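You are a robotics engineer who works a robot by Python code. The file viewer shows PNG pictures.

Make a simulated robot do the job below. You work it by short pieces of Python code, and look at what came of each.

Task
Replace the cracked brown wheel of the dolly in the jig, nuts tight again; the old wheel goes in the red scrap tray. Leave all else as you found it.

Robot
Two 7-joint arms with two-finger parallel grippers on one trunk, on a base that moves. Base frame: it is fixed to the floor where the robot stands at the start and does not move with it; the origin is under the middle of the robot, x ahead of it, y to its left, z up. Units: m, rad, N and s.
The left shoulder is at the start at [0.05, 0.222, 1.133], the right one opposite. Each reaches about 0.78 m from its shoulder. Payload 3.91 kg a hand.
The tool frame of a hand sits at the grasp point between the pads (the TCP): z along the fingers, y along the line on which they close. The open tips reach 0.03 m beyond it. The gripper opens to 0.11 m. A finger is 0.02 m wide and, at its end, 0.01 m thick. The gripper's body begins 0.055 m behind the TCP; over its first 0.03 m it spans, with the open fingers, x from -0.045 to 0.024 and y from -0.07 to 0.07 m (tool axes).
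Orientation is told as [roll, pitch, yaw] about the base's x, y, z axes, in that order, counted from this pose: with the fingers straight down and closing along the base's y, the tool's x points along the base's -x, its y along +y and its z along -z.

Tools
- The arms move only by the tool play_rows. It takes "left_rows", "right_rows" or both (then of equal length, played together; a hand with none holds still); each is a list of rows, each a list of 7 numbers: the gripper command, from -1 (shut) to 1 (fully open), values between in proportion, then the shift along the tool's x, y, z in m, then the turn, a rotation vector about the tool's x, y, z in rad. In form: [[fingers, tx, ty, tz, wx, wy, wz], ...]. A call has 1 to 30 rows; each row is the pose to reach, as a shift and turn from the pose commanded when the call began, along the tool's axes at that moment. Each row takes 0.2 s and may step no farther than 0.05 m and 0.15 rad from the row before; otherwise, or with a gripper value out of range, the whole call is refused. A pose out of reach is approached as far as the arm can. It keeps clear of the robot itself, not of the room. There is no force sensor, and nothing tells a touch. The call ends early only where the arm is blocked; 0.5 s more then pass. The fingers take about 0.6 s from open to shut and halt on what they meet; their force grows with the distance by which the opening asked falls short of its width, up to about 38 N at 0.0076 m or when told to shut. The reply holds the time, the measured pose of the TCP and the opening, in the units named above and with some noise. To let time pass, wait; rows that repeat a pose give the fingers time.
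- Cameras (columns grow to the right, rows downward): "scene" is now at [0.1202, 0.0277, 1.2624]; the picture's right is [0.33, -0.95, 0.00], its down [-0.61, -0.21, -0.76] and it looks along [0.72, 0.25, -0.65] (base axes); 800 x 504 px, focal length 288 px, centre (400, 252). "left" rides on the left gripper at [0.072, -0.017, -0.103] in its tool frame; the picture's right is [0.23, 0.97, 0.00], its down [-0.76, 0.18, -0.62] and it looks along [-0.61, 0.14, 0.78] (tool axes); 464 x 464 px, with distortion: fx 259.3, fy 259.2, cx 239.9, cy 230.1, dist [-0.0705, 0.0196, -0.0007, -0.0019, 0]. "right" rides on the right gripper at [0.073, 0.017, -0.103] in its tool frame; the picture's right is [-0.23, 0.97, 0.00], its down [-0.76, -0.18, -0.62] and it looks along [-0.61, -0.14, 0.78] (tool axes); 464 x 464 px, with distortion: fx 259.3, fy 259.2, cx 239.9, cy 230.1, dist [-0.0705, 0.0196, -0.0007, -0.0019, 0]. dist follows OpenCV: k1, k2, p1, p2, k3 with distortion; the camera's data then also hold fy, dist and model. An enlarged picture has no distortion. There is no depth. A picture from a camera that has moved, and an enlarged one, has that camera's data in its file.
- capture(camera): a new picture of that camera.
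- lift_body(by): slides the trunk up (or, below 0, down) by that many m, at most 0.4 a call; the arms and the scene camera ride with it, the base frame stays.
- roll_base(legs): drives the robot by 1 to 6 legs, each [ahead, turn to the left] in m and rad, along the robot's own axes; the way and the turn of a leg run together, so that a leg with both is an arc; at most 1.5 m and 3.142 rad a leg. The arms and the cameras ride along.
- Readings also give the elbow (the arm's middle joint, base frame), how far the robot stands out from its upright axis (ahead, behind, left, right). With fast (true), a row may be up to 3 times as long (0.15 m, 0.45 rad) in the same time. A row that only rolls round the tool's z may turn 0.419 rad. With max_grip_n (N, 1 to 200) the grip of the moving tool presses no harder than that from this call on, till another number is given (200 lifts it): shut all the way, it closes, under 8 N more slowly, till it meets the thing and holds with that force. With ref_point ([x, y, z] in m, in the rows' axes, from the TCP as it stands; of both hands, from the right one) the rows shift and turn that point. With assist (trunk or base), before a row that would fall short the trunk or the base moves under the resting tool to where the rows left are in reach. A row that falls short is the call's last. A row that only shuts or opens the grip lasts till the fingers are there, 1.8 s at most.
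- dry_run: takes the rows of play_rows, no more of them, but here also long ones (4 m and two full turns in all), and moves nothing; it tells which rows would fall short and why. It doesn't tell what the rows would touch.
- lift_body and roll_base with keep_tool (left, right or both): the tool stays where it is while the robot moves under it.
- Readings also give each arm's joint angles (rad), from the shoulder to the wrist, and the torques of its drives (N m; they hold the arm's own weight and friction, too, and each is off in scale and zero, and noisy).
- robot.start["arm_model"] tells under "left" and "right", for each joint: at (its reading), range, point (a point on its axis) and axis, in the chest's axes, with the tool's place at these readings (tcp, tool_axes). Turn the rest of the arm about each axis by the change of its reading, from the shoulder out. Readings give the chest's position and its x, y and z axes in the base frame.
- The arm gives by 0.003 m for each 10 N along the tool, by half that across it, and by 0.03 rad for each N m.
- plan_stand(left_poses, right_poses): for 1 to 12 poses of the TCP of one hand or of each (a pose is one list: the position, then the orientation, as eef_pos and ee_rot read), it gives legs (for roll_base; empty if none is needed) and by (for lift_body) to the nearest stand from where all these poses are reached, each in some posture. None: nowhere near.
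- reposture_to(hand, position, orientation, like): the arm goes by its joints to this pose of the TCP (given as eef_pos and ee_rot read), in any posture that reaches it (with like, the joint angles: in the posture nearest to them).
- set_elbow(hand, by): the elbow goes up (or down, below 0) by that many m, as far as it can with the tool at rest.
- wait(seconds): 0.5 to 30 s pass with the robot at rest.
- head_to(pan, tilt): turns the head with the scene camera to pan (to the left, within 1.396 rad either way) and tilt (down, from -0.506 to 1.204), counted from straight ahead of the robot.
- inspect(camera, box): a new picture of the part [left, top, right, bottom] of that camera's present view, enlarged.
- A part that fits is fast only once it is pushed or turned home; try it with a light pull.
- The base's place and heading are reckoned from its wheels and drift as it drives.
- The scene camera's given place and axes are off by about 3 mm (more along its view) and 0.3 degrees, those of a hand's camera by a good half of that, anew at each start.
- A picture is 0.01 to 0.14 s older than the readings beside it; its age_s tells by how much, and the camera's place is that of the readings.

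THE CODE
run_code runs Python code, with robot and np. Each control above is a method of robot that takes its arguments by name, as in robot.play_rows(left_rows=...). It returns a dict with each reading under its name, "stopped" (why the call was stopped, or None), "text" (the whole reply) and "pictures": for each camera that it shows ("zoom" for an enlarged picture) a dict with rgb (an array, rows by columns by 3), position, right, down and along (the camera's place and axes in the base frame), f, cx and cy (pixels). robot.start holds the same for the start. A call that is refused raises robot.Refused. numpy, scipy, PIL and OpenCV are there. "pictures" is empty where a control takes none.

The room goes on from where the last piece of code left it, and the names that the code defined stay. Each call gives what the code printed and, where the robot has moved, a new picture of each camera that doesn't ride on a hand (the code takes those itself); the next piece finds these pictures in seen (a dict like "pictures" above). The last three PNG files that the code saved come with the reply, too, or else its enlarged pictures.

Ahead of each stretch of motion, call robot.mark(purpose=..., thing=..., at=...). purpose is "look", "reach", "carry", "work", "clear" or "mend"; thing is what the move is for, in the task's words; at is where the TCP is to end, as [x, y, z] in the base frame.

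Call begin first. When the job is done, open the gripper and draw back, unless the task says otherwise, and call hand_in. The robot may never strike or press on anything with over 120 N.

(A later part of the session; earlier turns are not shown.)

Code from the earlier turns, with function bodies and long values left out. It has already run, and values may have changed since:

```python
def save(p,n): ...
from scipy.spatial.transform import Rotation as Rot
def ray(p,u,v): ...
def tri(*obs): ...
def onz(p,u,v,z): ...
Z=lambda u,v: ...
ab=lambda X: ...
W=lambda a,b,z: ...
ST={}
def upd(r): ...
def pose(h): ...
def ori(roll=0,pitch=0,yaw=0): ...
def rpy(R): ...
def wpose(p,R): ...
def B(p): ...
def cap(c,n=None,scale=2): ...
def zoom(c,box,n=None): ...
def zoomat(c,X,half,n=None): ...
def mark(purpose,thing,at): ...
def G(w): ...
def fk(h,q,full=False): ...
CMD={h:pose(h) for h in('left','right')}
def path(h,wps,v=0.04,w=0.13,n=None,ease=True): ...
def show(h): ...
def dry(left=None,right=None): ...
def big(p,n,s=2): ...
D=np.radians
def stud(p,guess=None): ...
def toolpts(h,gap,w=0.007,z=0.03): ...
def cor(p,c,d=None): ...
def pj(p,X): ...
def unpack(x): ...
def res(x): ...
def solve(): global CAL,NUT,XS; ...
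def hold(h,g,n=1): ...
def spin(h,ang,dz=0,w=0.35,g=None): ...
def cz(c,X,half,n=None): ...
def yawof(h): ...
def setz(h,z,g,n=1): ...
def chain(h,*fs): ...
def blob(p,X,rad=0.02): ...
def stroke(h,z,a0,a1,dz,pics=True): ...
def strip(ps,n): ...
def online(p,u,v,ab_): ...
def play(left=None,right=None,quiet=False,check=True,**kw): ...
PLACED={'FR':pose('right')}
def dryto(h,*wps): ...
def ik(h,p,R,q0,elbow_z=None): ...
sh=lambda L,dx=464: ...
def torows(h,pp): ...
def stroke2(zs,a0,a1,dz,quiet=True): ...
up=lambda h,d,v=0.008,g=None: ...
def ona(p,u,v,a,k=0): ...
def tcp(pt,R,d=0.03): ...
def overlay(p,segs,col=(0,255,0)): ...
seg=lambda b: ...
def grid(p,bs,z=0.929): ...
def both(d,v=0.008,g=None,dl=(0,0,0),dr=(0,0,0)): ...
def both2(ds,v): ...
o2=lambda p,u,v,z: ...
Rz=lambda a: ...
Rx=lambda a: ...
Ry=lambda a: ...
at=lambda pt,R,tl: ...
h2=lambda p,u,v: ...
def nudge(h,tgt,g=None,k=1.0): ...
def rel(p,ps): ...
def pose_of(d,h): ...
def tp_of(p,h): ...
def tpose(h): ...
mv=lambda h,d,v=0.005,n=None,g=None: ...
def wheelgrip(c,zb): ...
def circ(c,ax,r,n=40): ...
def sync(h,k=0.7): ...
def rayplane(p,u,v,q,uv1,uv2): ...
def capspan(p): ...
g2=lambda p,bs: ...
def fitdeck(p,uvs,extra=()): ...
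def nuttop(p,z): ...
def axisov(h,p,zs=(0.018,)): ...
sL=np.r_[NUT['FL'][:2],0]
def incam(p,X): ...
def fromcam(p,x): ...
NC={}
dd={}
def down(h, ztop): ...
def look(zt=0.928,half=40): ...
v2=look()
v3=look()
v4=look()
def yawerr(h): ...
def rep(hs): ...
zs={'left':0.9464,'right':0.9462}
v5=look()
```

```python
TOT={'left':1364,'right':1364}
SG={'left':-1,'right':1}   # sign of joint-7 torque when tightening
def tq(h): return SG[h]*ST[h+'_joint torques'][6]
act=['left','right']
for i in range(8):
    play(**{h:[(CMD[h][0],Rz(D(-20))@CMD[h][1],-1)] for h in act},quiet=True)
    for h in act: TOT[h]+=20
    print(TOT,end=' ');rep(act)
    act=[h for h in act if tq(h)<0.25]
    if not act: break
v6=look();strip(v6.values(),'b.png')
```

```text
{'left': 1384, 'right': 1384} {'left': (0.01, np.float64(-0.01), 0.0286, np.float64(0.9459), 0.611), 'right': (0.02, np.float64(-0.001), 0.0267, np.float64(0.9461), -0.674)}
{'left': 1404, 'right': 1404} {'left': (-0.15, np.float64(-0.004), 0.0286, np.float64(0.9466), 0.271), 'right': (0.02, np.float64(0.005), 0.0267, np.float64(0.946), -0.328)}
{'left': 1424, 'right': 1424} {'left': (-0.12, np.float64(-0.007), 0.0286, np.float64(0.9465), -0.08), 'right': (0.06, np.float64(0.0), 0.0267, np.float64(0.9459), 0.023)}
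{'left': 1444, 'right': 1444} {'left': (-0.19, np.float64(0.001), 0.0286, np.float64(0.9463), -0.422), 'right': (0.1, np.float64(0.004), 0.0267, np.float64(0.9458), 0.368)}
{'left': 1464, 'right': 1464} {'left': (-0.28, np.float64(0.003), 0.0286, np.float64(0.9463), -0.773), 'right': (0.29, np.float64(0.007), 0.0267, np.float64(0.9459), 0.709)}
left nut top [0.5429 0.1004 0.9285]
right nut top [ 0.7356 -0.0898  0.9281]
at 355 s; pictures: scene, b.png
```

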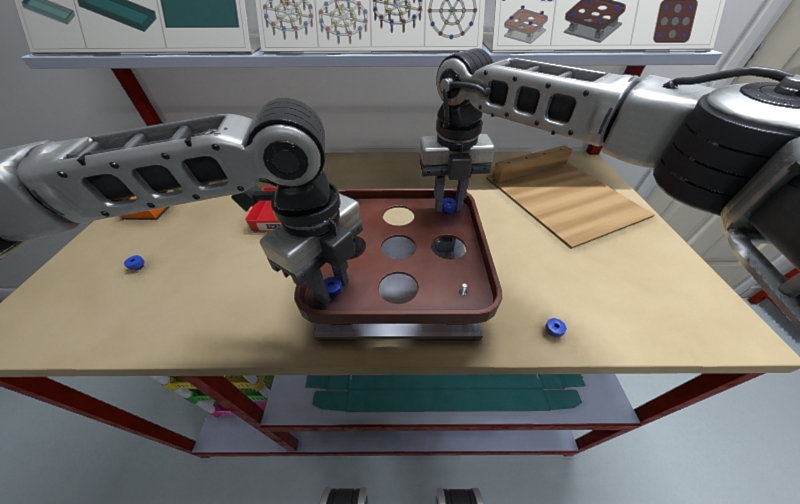

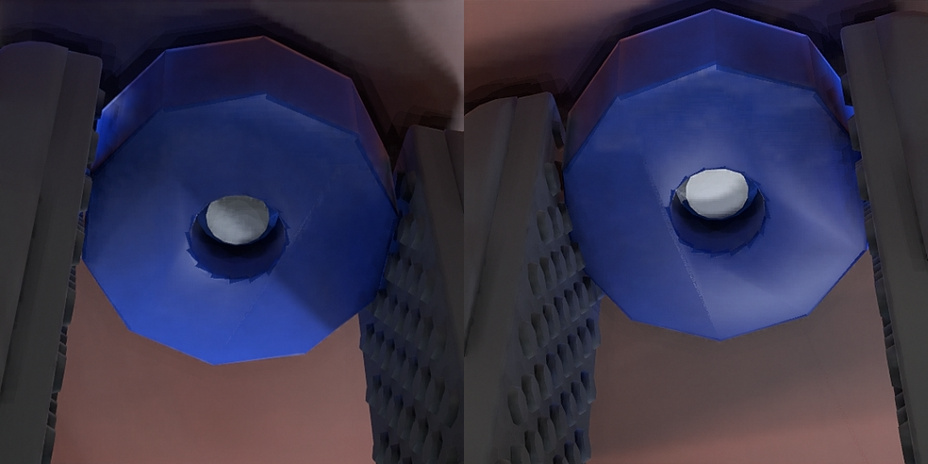

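```python
act=['left','right']
for i in range(5):
    play(**{h:[(CMD[h][0],Rz(D(-6))@CMD[h][1],-1)] for h in act},quiet=True)
    for h in act: TOT[h]+=6
    print(TOT,end=' ');rep(act)
    act=[h for h in act if tq(h)<0.55]
    if not act: break
v7=look();strip(v7.values(),'b.png');Z12=cor(zoom('scene',[285,175,515,345],'c.png'),'scene')
```

```text
{'left': 1470, 'right': 1470} {'left': (-0.24, np.float64(-0.004), 0.0281, np.float64(0.9452), -0.887), 'right': (0.46, np.float64(0.014), 0.0267, np.float64(0.9459), 0.81)}
{'left': 1476, 'right': 1476} {'left': (-0.09, np.float64(0.002), 0.0276, np.float64(0.9464), -0.991), 'right': (0.6, np.float64(0.016), 0.0267, np.float64(0.9459), 0.915)}
{'left': 1482, 'right': 1476} {'left': (-0.32, np.float64(0.009), 0.0271, np.float64(0.9464), -1.086)}
{'left': 1488, 'right': 1476} {'left': (-0.44, np.float64(0.013), 0.0271, np.float64(0.9464), -1.183)}
{'left': 1494, 'right': 1476} {'left': (-0.52, np.float64(0.017), 0.027, np.float64(0.9482), -1.283)}
left nut top [0.5459 0.1003 0.928 ]
right nut top [ 0.7358 -0.0922  0.9289]
at 358 s; pictures: scene, b.png, c.png
```

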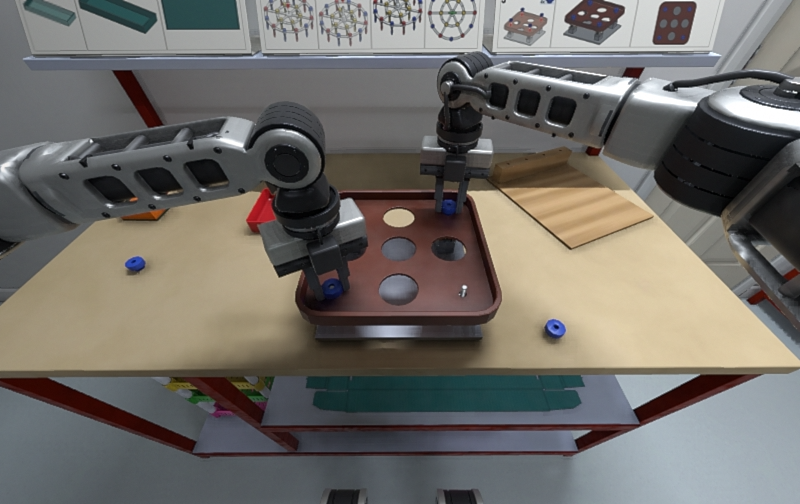

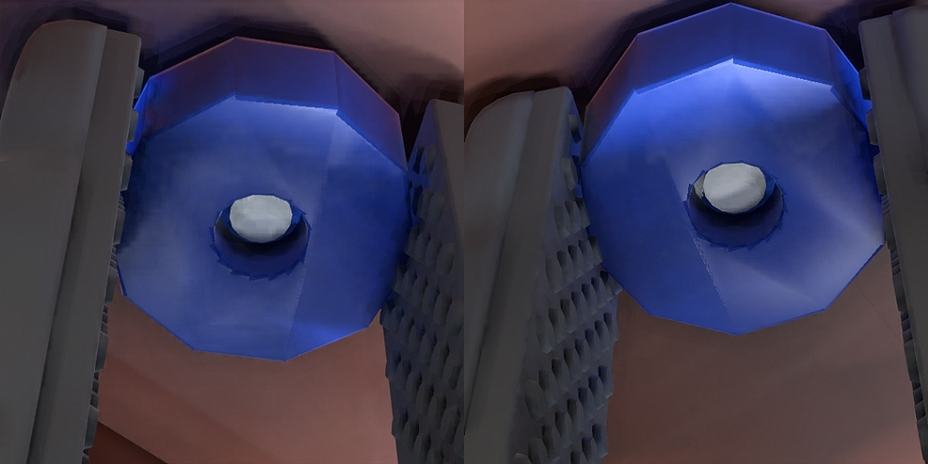

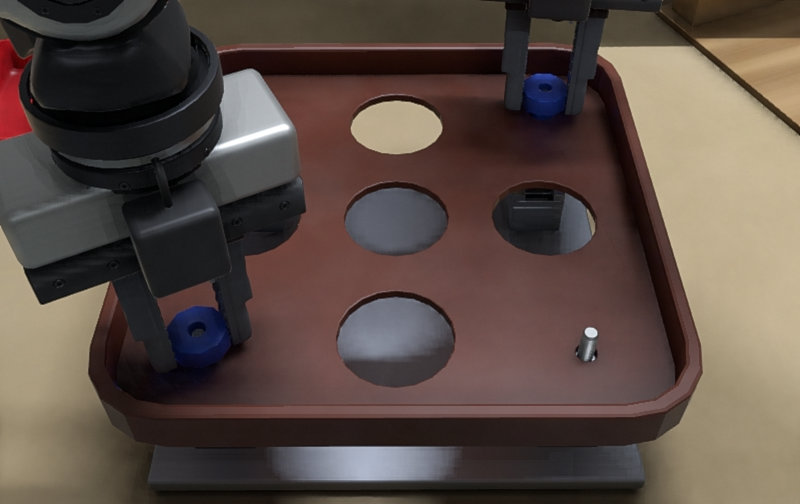

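```python
mark('clear','front-left and back-right blue nuts',CMD['left'][0]+[0,0,0.04])
play(**{h:[(CMD[h][0],Rz(0.015)@CMD[h][1],G(0.042))] for h in CMD},quiet=True)
print({h:np.degrees(yawof(h)) for h in CMD})
nl=np.r_[PLACED['BL'][0][:2],0];nr=np.r_[PLACED['FR'][0][:2],0]
mark('reach','back-left and front-right blue nuts',nl+[0,0,0.857])
yl=np.degrees(yawof('left'));yr=np.degrees(yawof('right'));yl=yl-360 if yl>0 else yl;yr=yr-360 if yr>0 else yr
YL,YR=-22.5,-67.5
pl=path('left',[(CMD['left'][0]+[0,0,0.035],None,None),([0.60,0.3,0.985],ori(yaw=D(yl*0.5+YL*0.5)),None),(nl+[0,-0.01,0.92],ori(yaw=D(YL)),G(0.045)),(nl+[0,0,0.89],None,None)],v=0.04,w=0.145)
pr=path('right',[(CMD['right'][0]+[0,0,0.035],None,None),([0.62,-0.23,0.985],ori(yaw=D(yr*0.45+YR*0.55)),None),(nr+[0,0,0.92],ori(yaw=D(YR)),G(0.045)),(nr+[0,0,0.89],None,None)],v=0.04,w=0.145,n=len(pl))
print(len(pl),len(pr))
play(left=pl,right=pr)
tg={};os_=[]
for h,n0 in(('left',nl),('right',nr)):
    x,cst,o=nuttop(cz(h,n0+[0,0,0.835],45),0.839);e=(tpose(h)[0]+pose(h)[0])/2-CMD[h][0];print(h,x,cst,e);os_.append(o)
    tg[h]=np.r_[x[:2]-0.7*e[:2],0.857]
strip(os_,'a.png');Z13=cor(zoom('scene',[285,175,515,345],'c.png'),'scene')
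```

```text
{'left': np.float64(-153.1405633073038), 'right': np.float64(171.85943669269625)}
19 19
left t=363.0 p=[0.6716 0.5262 0.8899] rpy=[-0.004 -0.003 -0.394] err(mm)=[ 2.5  0.9 -0.1] rerr=[-0.005 -0.001 -0.001] gap=0.0445
   q=[1.34, 1.018, -1.372, 0.876, 1.482, -1.494, -0.545] tau=[11.45, 2.84, 4.78, -0.2, 0.01, 0.06, -0.07]
right t=363.0 p=[ 0.5282 -0.2499  0.8901] rpy=[-0.003  0.003 -1.179] err(mm)=[-0.6  1.2  0.1] rerr=[ 0.002  0.004 -0.001] gap=0.045
   q=[1.442, 1.131, -1.641, 2.142, -1.716, 1.445, -0.941] tau=[9.95, 1.16, 5.69, 0.02, 0.03, -0.11, 0.1]
left [0.672  0.5249 0.5906 0.0148] 17.006358838540024 [ 0.0028  0.001  -0.0004]
right [ 0.5275 -0.2498  0.5689  0.0146] 54.496330226719955 [-0.0006  0.0013 -0.0006]
at 363 s; pictures: scene, a.png, c.png
```

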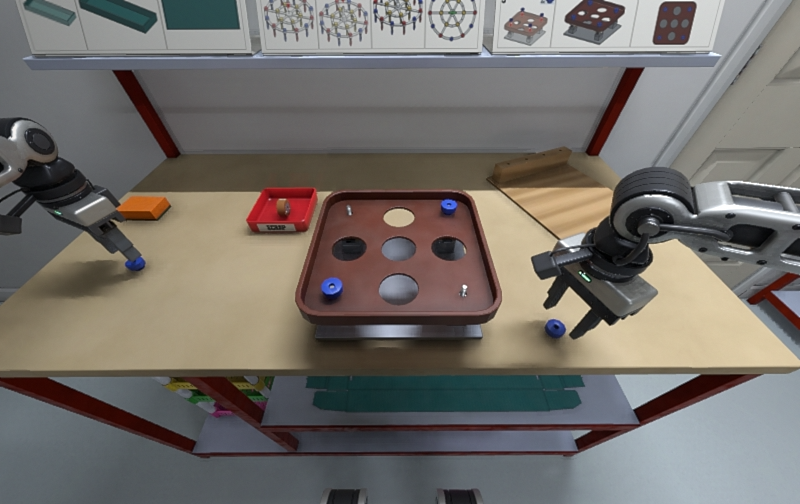

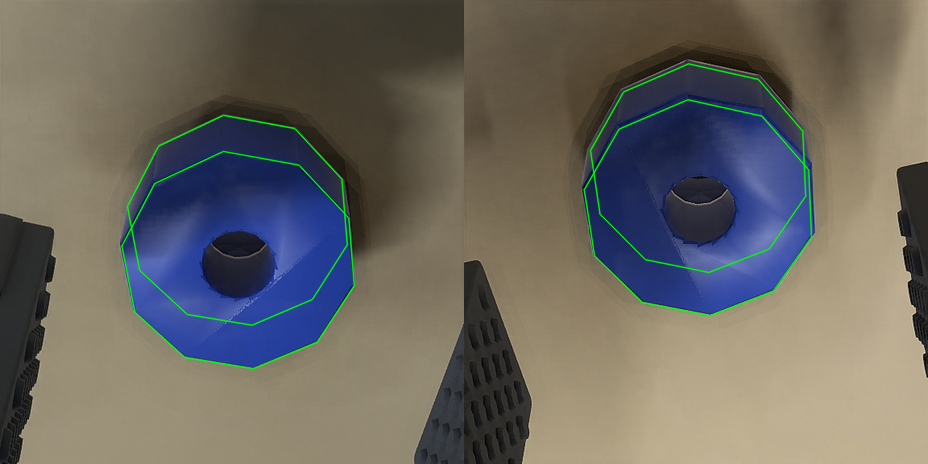

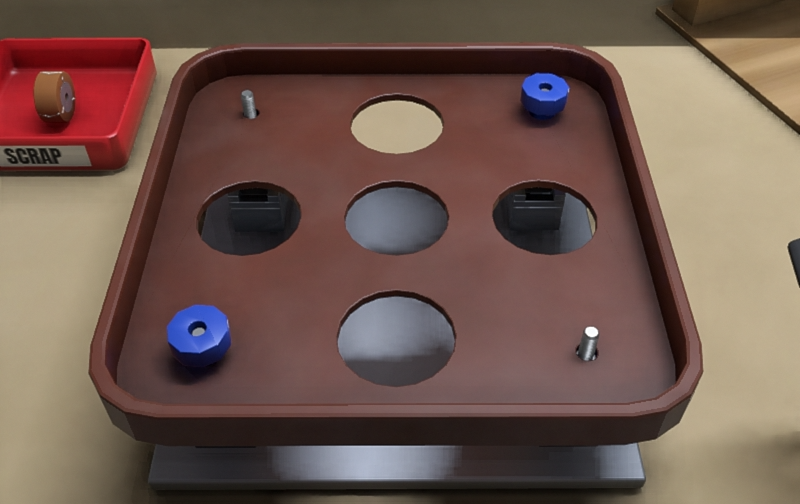

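```python
tg['right'][:2]+=np.array([0.0002,-0.0003])
play(left=path('left',[(tg['left'],None,G(0.04))],v=0.013),right=path('right',[(tg['right'],None,G(0.04))],v=0.013),quiet=True)
play(left=hold('left',-1),right=hold('right',-1))
nin={h:zoom(h,[185,125,295,235]) for h in CMD}
for h in CMD: sync(h,0.6)
sL=np.r_[NUT['BL'][:2],0];sR=np.r_[NUT['FR'][:2],0]
mark('carry','back-left and front-right blue nuts',sL+[0,0,0.95])
pl=path('left',[(CMD['left'][0]+[0,0,0.03],None,None),([0.70,0.33,0.975],ori(yaw=D(42)),None),(sL+[0,0,0.998],ori(yaw=D(115)),None)],v=0.045,w=0.145)
pr=path('right',[(CMD['right'][0]+[0,0,0.03],None,None),([0.535,-0.225,0.985],ori(yaw=D(-15)),None),(sR+[0,0,0.998],ori(yaw=D(62)),None)],v=0.045,w=0.145,n=len(pl))
play(left=pl,right=pr)
sv={h:cz(h,s_+[0,0,0.92],25) for h,s_ in(('left',sL),('right',sR))}
strip([overlay(sv[h],[[s_+[0,0,0.9235]]]) for h,s_ in(('left',sL),('right',sR))],'a.png');strip([axisov(h,nin[h]) for h in CMD],'b.png')
```

```text
left t=364.9 p=[0.6711 0.5233 0.8574] rpy=[-0.004 -0.003 -0.394] err(mm)=[ 1.  -0.9  0.4] rerr=[-0.005 -0.001 -0.001] gap=0.0276
   q=[1.306, 0.993, -1.429, 0.841, 1.522, -1.414, -0.553] tau=[11.88, 2.42, 4.5, -0.2, 0.04, -0.03, -0.04]
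right t=364.9 p=[ 0.5268 -0.2504  0.8564] rpy=[ 0.     0.    -1.178] err(mm)=[-1.3  0.6 -0.6] rerr=[0. 0. 0.] gap=0.0268
   q=[1.429, 1.115, -1.74, 2.119, -1.784, 1.353, -0.932] tau=[9.3, 1.01, 5.28, 0.25, 0.0, -0.18, 0.03]
sync left [ 1.4 -0.8  0.8] [-0.0032 -0.0017 -0.0002]
sync right [-1.1  0.4 -0.8] [ 0.0013 -0.0005  0.0014]
left t=369.1 p=[0.7327 0.101  0.9968] rpy=[-0.006 -0.001  2.004] err(mm)=[-0.9  0.4 -1.2] rerr=[ 0.003 -0.005 -0.003] gap=0.0276
   q=[1.573, 0.267, -1.377, 1.033, 1.466, -1.738, 2.758] tau=[16.16, 0.32, 5.49, 0.19, 0.01, 0.09, -0.07]
right t=369.1 p=[ 0.5442 -0.0905  1.    ] rpy=[-0.001  0.003  1.079] err(mm)=[0.  1.1 2. ] rerr=[-0.003  0.001 -0.003] gap=0.0268
   q=[1.665, 0.583, -1.501, 1.983, -1.449, 1.655, -2.813] tau=[11.62, 0.44, 5.91, -1.14, -0.11, -0.18, 0.06]
at 369 s; pictures: scene, a.png, b.png
```

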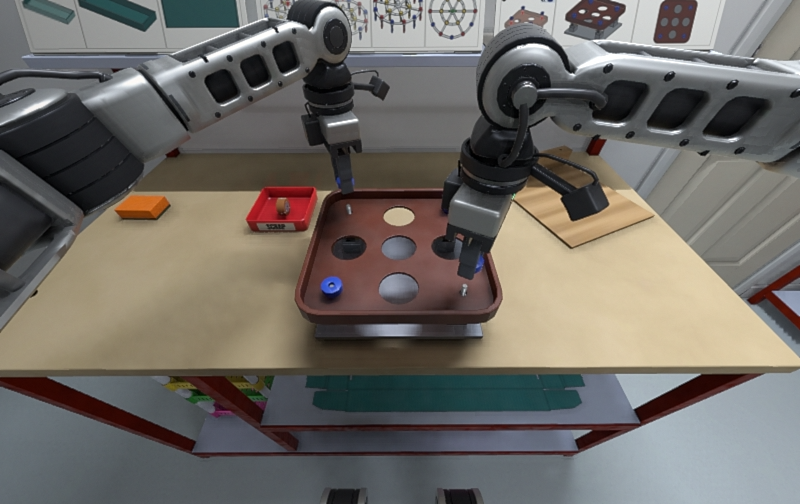

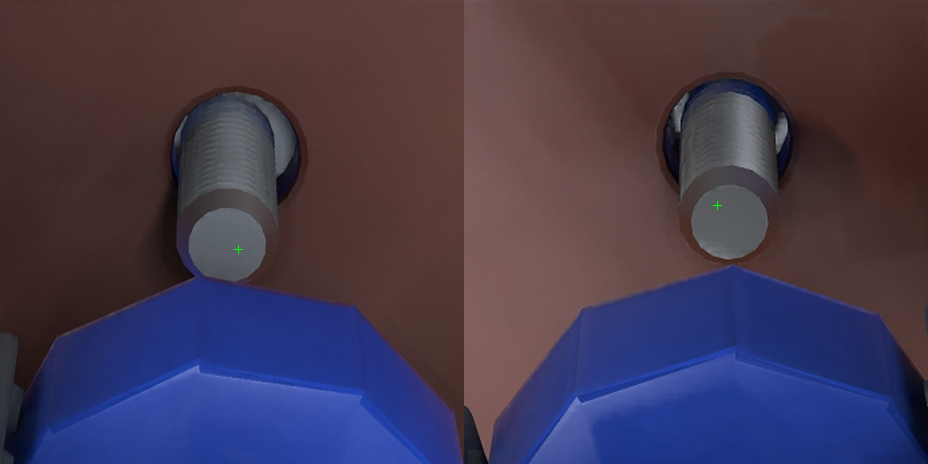

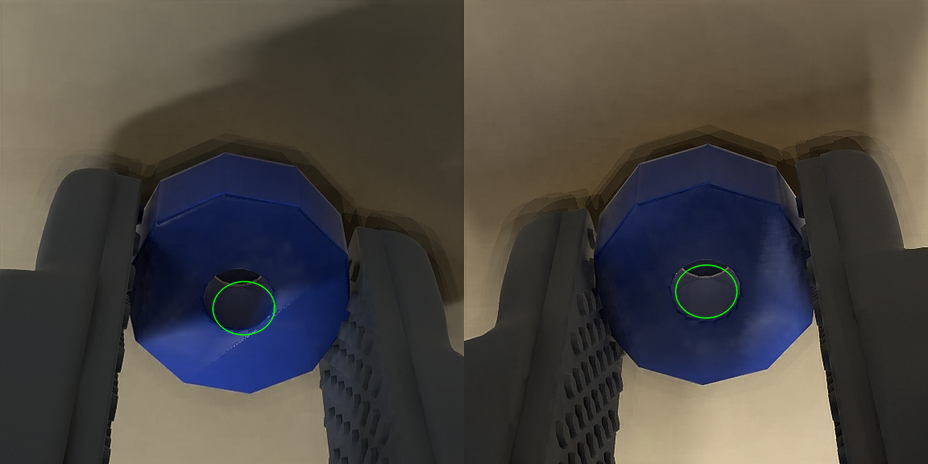

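```python
for h,uv in(('left',(239,299)),('right',(242,291))):
    p=cor(nin[h],h);NC[h]=incam(p,onz(p,*uv,0.8385))
for h,uv in(('left',(227,245)),('right',(729-464,222))):
    stip=onz(sv[h],*uv,0.9235);nc=fromcam(sv[h],NC[h]);dd[h]=stip-nc;print(h,stip,nc,dd[h])
P0={h:CMD[h][0].copy() for h in CMD}
play(**{h:path(h,[(P0[h]+down(h,0.955),None,None),(P0[h]+down(h,0.9455),None,None)],v=0.012) for h in CMD})
sv2={h:cz(h,s_+[0,0,0.93],45) for h,s_ in(('left',sL),('right',sR))}
for h in CMD: print(h,fromcam(sv2[h],NC[h]))
strip(sv2.values(),'a.png')
```

```text
left [0.7344 0.1009 0.9235] [0.7352 0.1006 0.9771] [-0.0008  0.0003 -0.0536]
right [ 0.5444 -0.09    0.9235] [ 0.5437 -0.091   0.9808] [ 0.0007  0.001  -0.0573]
left t=370.4 p=[0.7332 0.1005 0.9633] rpy=[-0.004 -0.002  2.009] err(mm)=[ 0.4 -0.4 -3.1] rerr=[ 0.004 -0.003  0.002] gap=0.0276
   q=[1.513, 0.281, -1.388, 1.056, 1.435, -1.689, 2.772] tau=[16.23, -0.49, 5.37, 0.28, 0.03, -0.02, -0.05]
right t=370.4 p=[ 0.5457 -0.0906  0.9621] rpy=[-0.001  0.001  1.077] err(mm)=[ 0.9 -0.  -0.6] rerr=[-0.001 -0.    -0.005] gap=0.0268
   q=[1.6, 0.583, -1.546, 1.993, -1.532, 1.6, -2.808] tau=[11.76, 0.29, 5.84, -1.07, -0.06, -0.18, 0.05]
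left [0.7349 0.1024 0.9442]
right [ 0.5458 -0.0901  0.9446]
at 370 s; pictures: scene, a.png
```

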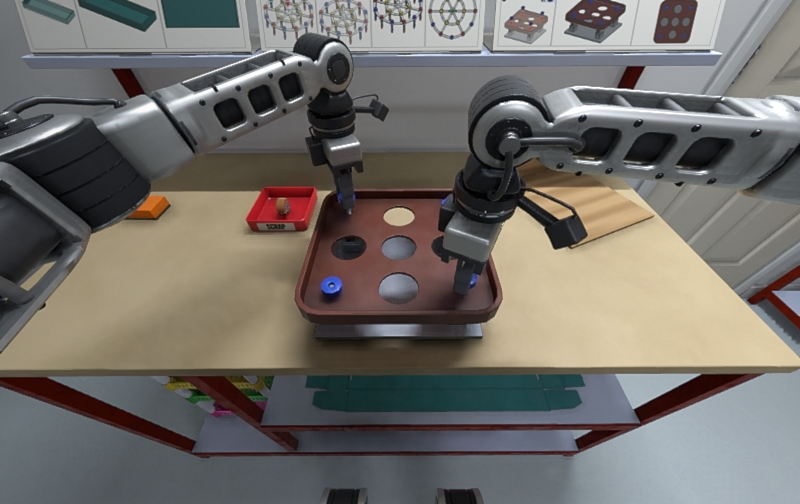

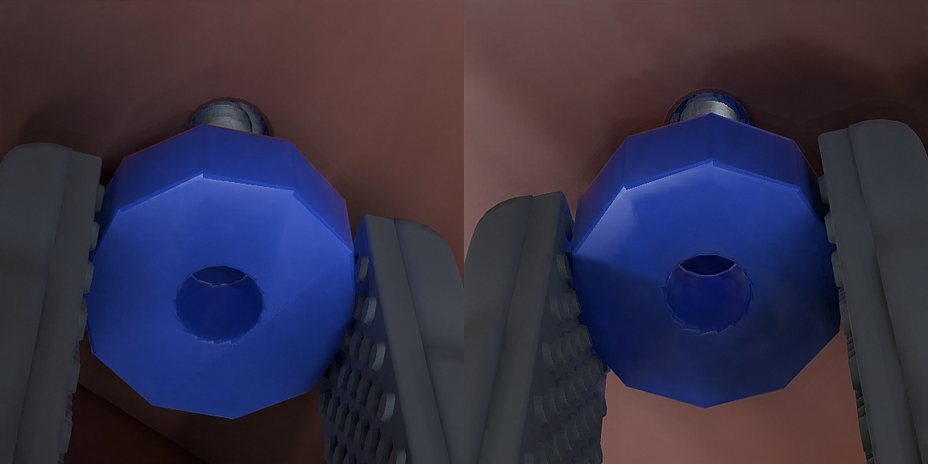

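```python
for h,t1,uvs,t2 in(('left',(237,86),(227,245),(230,96)),('right',(727-464,72),(729-464,222),(709-464,89))):
    st_=onz(sv[h],*uvs,0.9235);tp1=onz(sv[h],*t1,0.9087);tp2=onz(sv2[h],*t2,0.9087)
    nc=fromcam(sv2[h],NC[h]);dd[h]=np.r_[st_[:2]+(tp2-tp1)[:2]-nc[:2],0.9235-nc[2]];print(h,tp2-tp1,dd[h])
assert all(np.abs(dd[h][:2]).max()<0.002 for h in CMD)
for h in CMD: dd[h][:2]*=0.8
P0={h:CMD[h][0].copy() for h in CMD}
play(**{h:path(h,[(P0[h]+down(h,0.9435),None,None),(P0[h]+down(h,0.9298),None,None)],v=0.003) for h in CMD})
v1=look();strip(v1.values(),'a.png')
```

```text
left [0.0007 0.0002 0.    ] [ 0.0002 -0.0013 -0.0207]
right [ 0.0006 -0.0006  0.    ] [-0.0009 -0.0005 -0.0211]
left t=371.8 p=[0.7326 0.1011 0.9517] rpy=[-0.006 -0.003  2.009] err(mm)=[-0.3  1.3 -0.3] rerr=[ 0.005 -0.004  0.002] gap=0.027
   q=[1.491, 0.276, -1.393, 1.052, 1.419, -1.669, 2.772] tau=[15.25, -1.4, 5.33, 0.89, 0.23, 0.36, -0.01]
right t=371.8 p=[ 0.5455 -0.0905  0.951 ] rpy=[-0.001  0.003  1.077] err(mm)=[1.4 0.4 3.1] rerr=[-0.003  0.001 -0.005] gap=0.0268
   q=[1.576, 0.588, -1.564, 1.997, -1.562, 1.581, -2.81] tau=[10.61, -0.27, 4.61, -1.38, -0.24, -0.15, 0.0]
left nut top [0.7344 0.1    0.9317]
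right nut top [ 0.5445 -0.0921  0.9331]
at 372 s; pictures: scene, a.png
```

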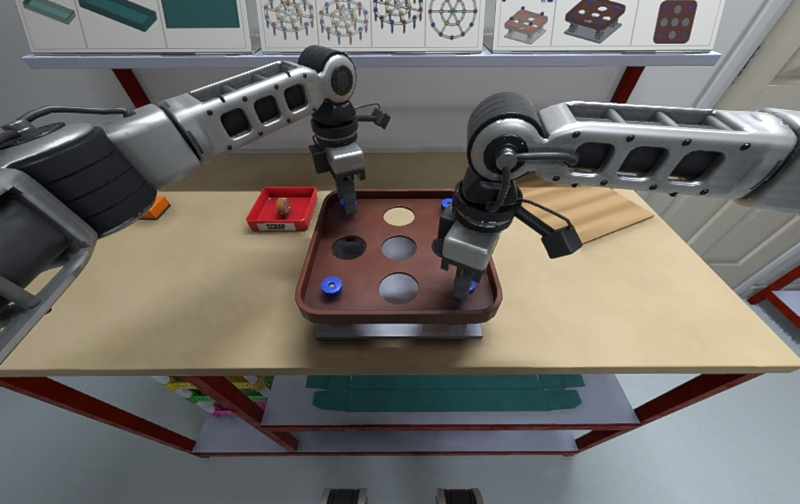

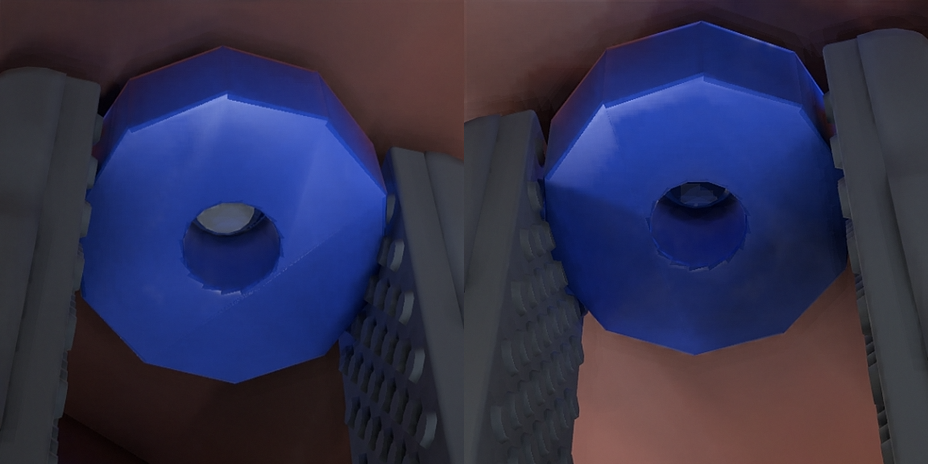

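```python
play(left=[(CMD['left'][0]+[0,0.0011,0],CMD['left'][1],-1),(CMD['left'][0]+[0,0.0011,-0.001],CMD['left'][1],-1)])
v1=look();strip(v1.values(),'a.png')
```

```text
left t=372.6 p=[0.7323 0.0999 0.9521] rpy=[-0.005  0.005  2.007] err(mm)=[-0.6 -1.   1.1] rerr=[-0.002 -0.007 -0.   ] gap=0.027
   q=[1.487, 0.279, -1.389, 1.058, 1.421, -1.665, 2.772] tau=[14.93, 0.83, 5.16, 0.11, -0.1, -0.32, -0.05]
left nut top [0.7353 0.0984 0.9303]
right nut top [ 0.5446 -0.0922  0.9331]
at 373 s; pictures: scene, a.png
```

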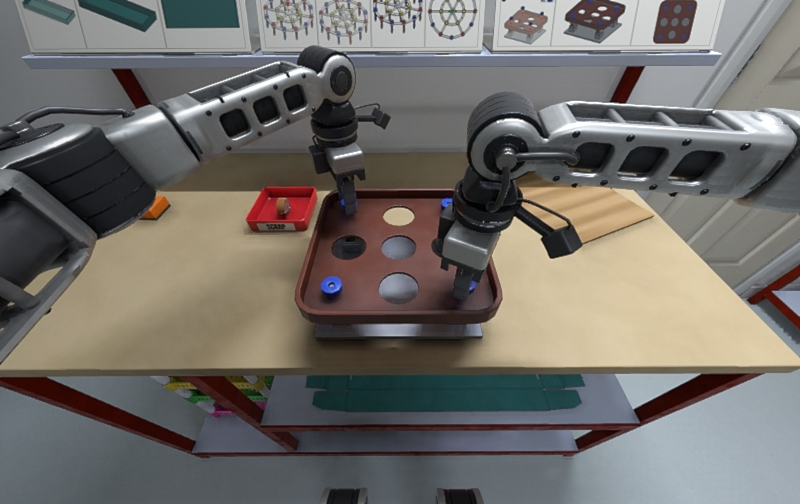

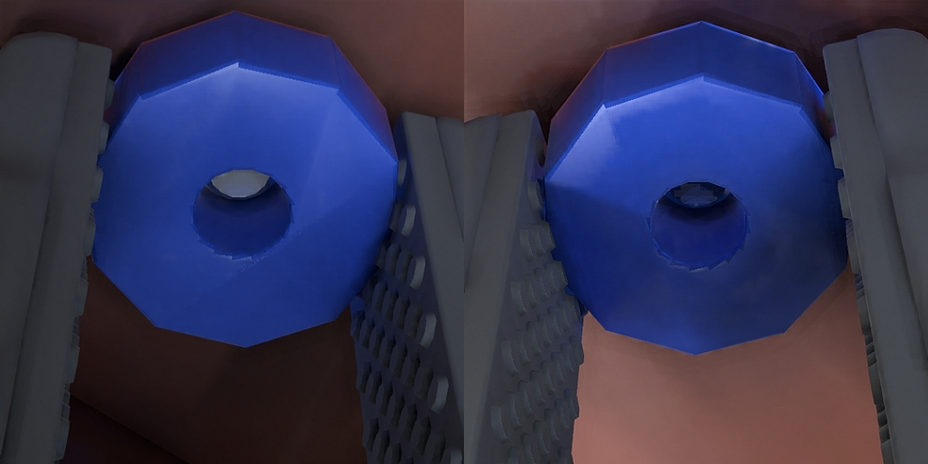

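```python
mark('work','back-left and front-right blue nuts',sL+[0,0,0.946])
pl=chain('left',lambda:[(CMD['left'][0]+[0,-0.0005,-0.001],CMD['left'][1],-1)],lambda:spin('left',D(-315),dz=-0.0005,w=0.36))
pr=chain('right',lambda:hold('right',-1),lambda:spin('right',D(-315),dz=0,w=0.36))
play(left=pl,right=pr)
v2=look();strip(v2.values(),'a.png')
```

```text
left t=376.7 p=[0.7327 0.0992 0.95  ] rpy=[0.004  0.009  2.7872] err(mm)=[-0.2 -1.3  0.5] rerr=[-0.007 -0.007 -0.005] gap=0.0269
   q=[1.538, 0.288, -1.496, 1.059, 1.513, -1.602, -2.728] tau=[13.18, 0.4, 4.02, -0.69, -0.23, -0.66, -0.09]
right t=376.7 p=[ 0.5433 -0.0904  0.9491] rpy=[0.003 0.    1.865] err(mm)=[-0.9  0.5  1.2] rerr=[-0.001  0.003 -0.003] gap=0.0268
   q=[1.585, 0.586, -1.58, 1.997, -1.559, 1.567, 2.686] tau=[11.31, 0.09, 5.3, -1.5, -0.44, -0.11, -0.05]
left nut top [0.7342 0.1005 0.9291]
right nut top [ 0.5449 -0.0908  0.9306]
at 377 s; pictures: scene, a.png
```

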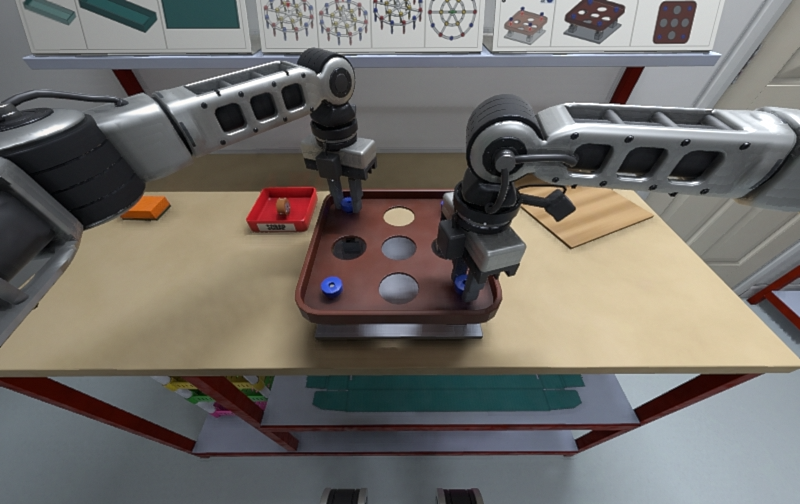

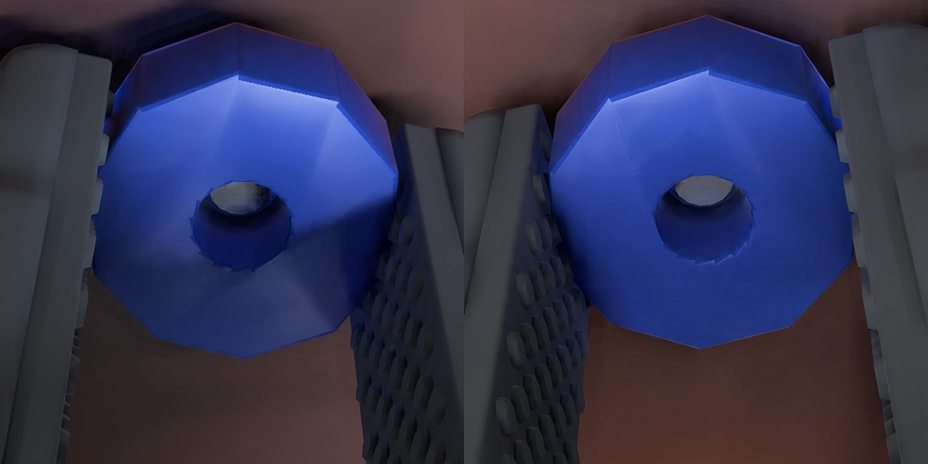

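```python
def stroke3(zs,a0,a1,dz,shift={}):
    def first(h,z):
        p=CMD[h][0].copy();p[2]=z;p[:2]+=shift.get(h,(0,0));return [(p,CMD[h][1].copy(),G(0.042))]
    play(**{h:chain(h,lambda:first(h,z),lambda:spin(h,a0,w=0.405),lambda:hold(h,-1)) for h,z in zs.items()},quiet=True)
    play(**{h:spin(h,a1[h] if isinstance(a1,dict) else a1,dz=dz,w=0.405) for h in zs},quiet=True);rep(zs)
stroke3({'left':0.9497,'right':0.9486},D(315),D(-315),-0.001,{'left':(0,-0.0006)})
stroke3({'left':0.9488,'right':0.9477},D(315),D(-315),-0.001)
v3=look();strip(v3.values(),'a.png')
```

```text
{'left': (-0.1, np.float64(-0.005), 0.0269, np.float64(0.9477), -2.737), 'right': (0.04, np.float64(-0.003), 0.0268, np.float64(0.9469), 2.686)}
{'left': (-0.08, np.float64(-0.002), 0.0269, np.float64(0.9465), -2.73), 'right': (0.03, np.float64(-0.004), 0.0268, np.float64(0.9465), 2.686)}
left nut top [0.7351 0.0978 0.9264]
right nut top [ 0.5445 -0.0912  0.9285]
at 393 s; pictures: scene, a.png
```

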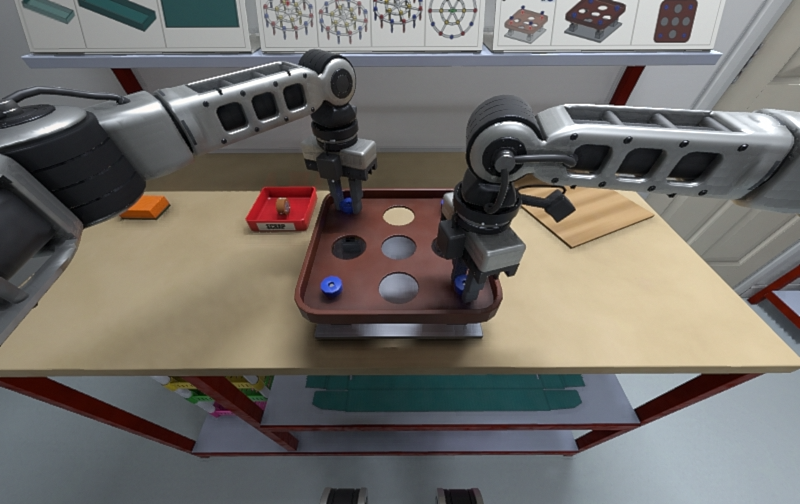

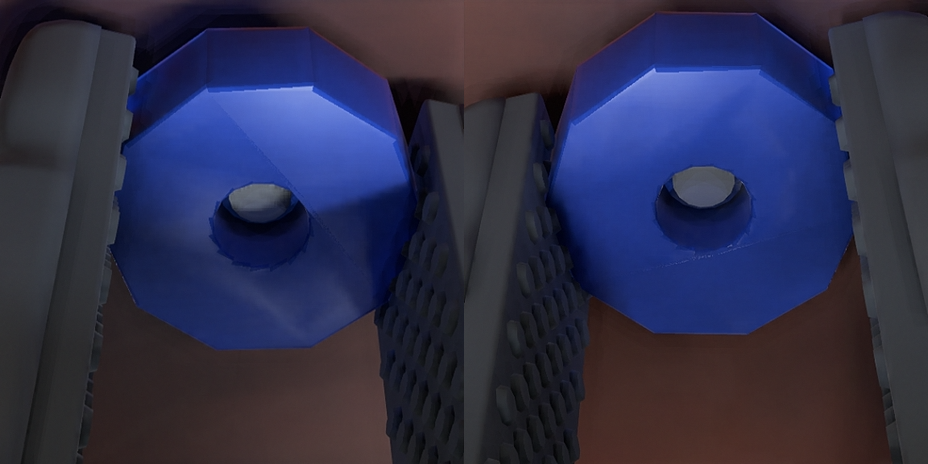

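```python
stroke3({'left':0.948,'right':0.9469},D(315),D(-315),-0.001)
v4=look();strip(v4.values(),'a.png')
TOT={'left':1260,'right':1260}
assert all(tq(h)<0.25 for h in CMD)
zs={'left':0.9472,'right':0.9461}
play(**{h:chain(h,lambda:setz(h,z,G(0.042)),lambda:spin(h,D(270),w=0.405),lambda:hold(h,-1)) for h,z in zs.items()},quiet=True)
```

```text
{'left': (-0.06, np.float64(-0.001), 0.0269, np.float64(0.9466), -2.726), 'right': (0.1, np.float64(-0.005), 0.0268, np.float64(0.946), 2.688)}
left nut top [0.7354 0.0981 0.926 ]
right nut top [ 0.5449 -0.0904  0.9273]
at 405 s; pictures: scene, a.png
```

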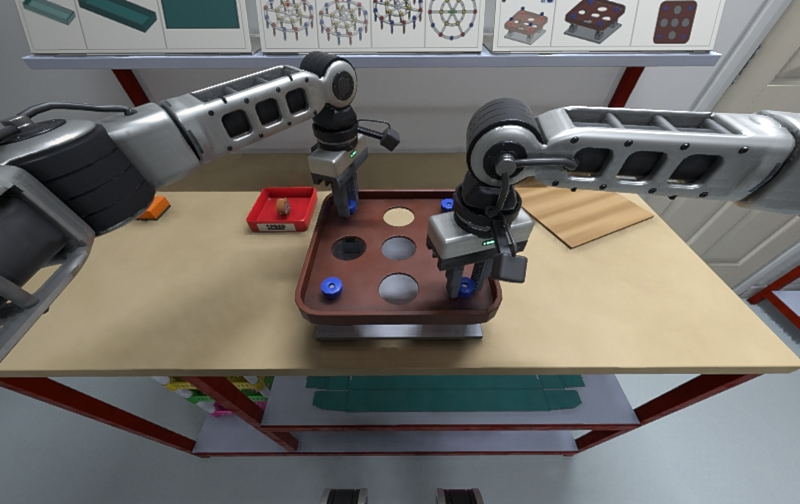

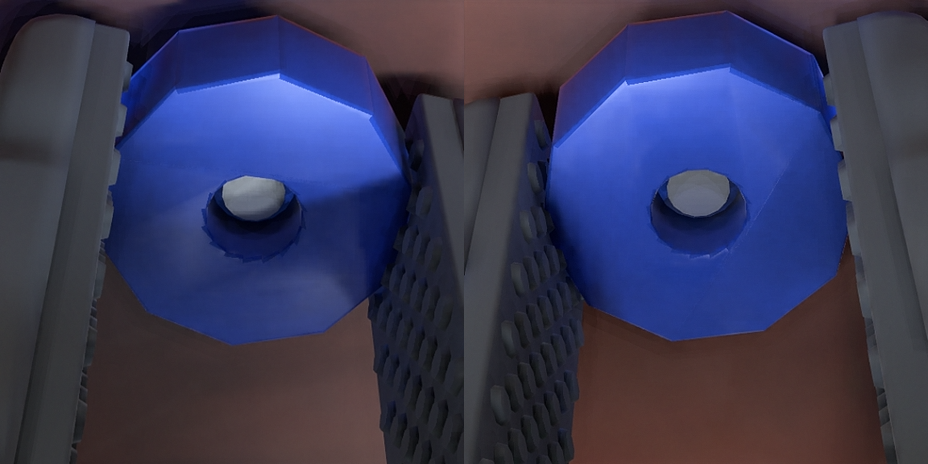

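```python
import inspect as _i
print(TOT); 
for h in ('left','right'): show(h); print(tq(h))
```

```text
{'left': 1260, 'right': 1260}
left t=405.1 p=[0.7325 0.1002 0.9462] rpy=[ 0.003 -0.002  1.22 ] err(mm)=[-0.4  0.4 -1. ] rerr=[ 0.003  0.002 -0.002] gap=0.0269
   q=[1.503, 0.274, -1.443, 1.044, 1.459, -1.637, 1.983] tau=[15.71, -0.51, 5.2, 0.39, 0.2, -0.17, -0.05]
0.05
right t=405.1 p=[ 0.5441 -0.0908  0.9469] rpy=[-0.001 -0.003  0.296] err(mm)=[-0.   0.2  0.8] rerr=[-0.    -0.003 -0.001] gap=0.0268
   q=[1.576, 0.588, -1.58, 2.002, -1.571, 1.564, -2.026] tau=[11.67, 0.48, 5.77, -0.57, 0.01, -0.19, 0.04]
0.04
at 405 s; pictures: none, as the robot has not moved
```

```python
mark('work','nuts of the dolly (tighten)',CMD['left'][0])
act=['left','right']
play(**{h:spin(h,D(-60),dz=-0.0003,w=0.25) for h in act},quiet=True)
for h in act: TOT[h]+=60
rep(act)
for i in range(7):
    go=[h for h in act if tq(h)<0.25 and TOT[h]<1450]
    if not go: break
    play(**{h:[(CMD[h][0]+[0,0,-0.0001],Rz(D(-20))@CMD[h][1],-1)] for h in go},quiet=True)
    for h in go: TOT[h]+=20
    print(TOT);rep(act)
```

```text
{'left': (-0.08, np.float64(-0.001), 0.0269, np.float64(0.9454), 0.941), 'right': (0.05, np.float64(-0.001), 0.0268, np.float64(0.9467), -0.974)}
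{'left': 1340, 'right': 1340}
{'left': (-0.03, np.float64(-0.003), 0.0269, np.float64(0.9453), 0.592), 'right': (0.05, np.float64(-0.002), 0.0268, np.float64(0.9467), -0.621)}
{'left': 1360, 'right': 1360}
{'left': (0.02, np.float64(-0.002), 0.0269, np.float64(0.9452), 0.239), 'right': (0.04, np.float64(-0.006), 0.0268, np.float64(0.9466), -0.272)}
{'left': 1380, 'right': 1380}
{'left': (-0.01, np.float64(-0.001), 0.0269, np.float64(0.9451), -0.105), 'right': (0.1, np.float64(-0.004), 0.0268, np.float64(0.9466), 0.077)}
{'left': 1400, 'right': 1400}
{'left': (-0.09, np.float64(-0.001), 0.0269, np.float64(0.9451), -0.454), 'right': (0.08, np.float64(-0.006), 0.0268, np.float64(0.9465), 0.424)}
{'left': 1420, 'right': 1420}
{'left': (-0.07, np.float64(-0.0), 0.0269, np.float64(0.945), -0.803), 'right': (0.07, np.float64(-0.001), 0.0268, np.float64(0.9465), 0.768)}
{'left': 1440, 'right': 1440}
{'left': (-0.16, np.float64(0.005), 0.0269, np.float64(0.9449), -1.148), 'right': (0.15, np.float64(0.002), 0.0268, np.float64(0.9464), 1.114)}
{'left': 1460, 'right': 1460}
{'left': (-0.34, np.float64(0.01), 0.0269, np.float64(0.9449), -1.492), 'right': (0.37, np.float64(0.005), 0.0268, np.float64(0.9463), 1.459)}
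at 411 s; pictures: scene
```

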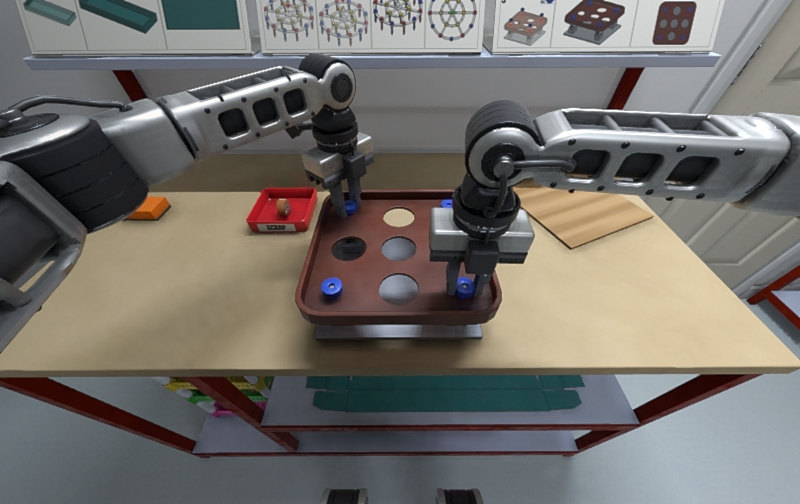

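```python
for i in range(6):
    go=[h for h in act if tq(h)<0.55]
    if not go: break
    play(**{h:[(CMD[h][0],Rz(D(-6))@CMD[h][1],-1)] for h in go},quiet=True)
    for h in go: TOT[h]+=6
    print(TOT);rep(act)
ps=look();strip(list(ps.values()),'a.png')
```

```text
{'left': 1466, 'right': 1466}
{'left': (-0.39, np.float64(0.009), 0.0269, np.float64(0.9449), -1.599), 'right': (0.41, np.float64(0.012), 0.0268, np.float64(0.9463), 1.555)}
{'left': 1472, 'right': 1472}
{'left': (-0.49, np.float64(0.017), 0.0269, np.float64(0.9449), -1.696), 'right': (0.48, np.float64(0.01), 0.0268, np.float64(0.9463), 1.665)}
{'left': 1478, 'right': 1478}
{'left': (-0.59, np.float64(0.018), 0.0269, np.float64(0.9449), -1.798), 'right': (0.54, np.float64(0.015), 0.0268, np.float64(0.9463), 1.766)}
{'left': 1478, 'right': 1484}
{'left': (-0.4, np.float64(0.013), 0.0269, np.float64(0.9449), -1.803), 'right': (0.67, np.float64(0.023), 0.0268, np.float64(0.9463), 1.862)}
{'left': 1484, 'right': 1484}
{'left': (-0.72, np.float64(0.022), 0.0269, np.float64(0.9449), -1.901), 'right': (0.41, np.float64(0.018), 0.0268, np.float64(0.9463), 1.868)}
{'left': 1484, 'right': 1490}
{'left': (-0.55, np.float64(0.015), 0.0269, np.float64(0.9449), -1.906), 'right': (0.74, np.float64(0.024), 0.0269, np.float64(0.9463), 1.965)}
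left nut top [0.7343 0.1008 0.9256]
right nut top [ 0.5434 -0.0916  0.9288]
at 415 s; pictures: scene, a.png
```

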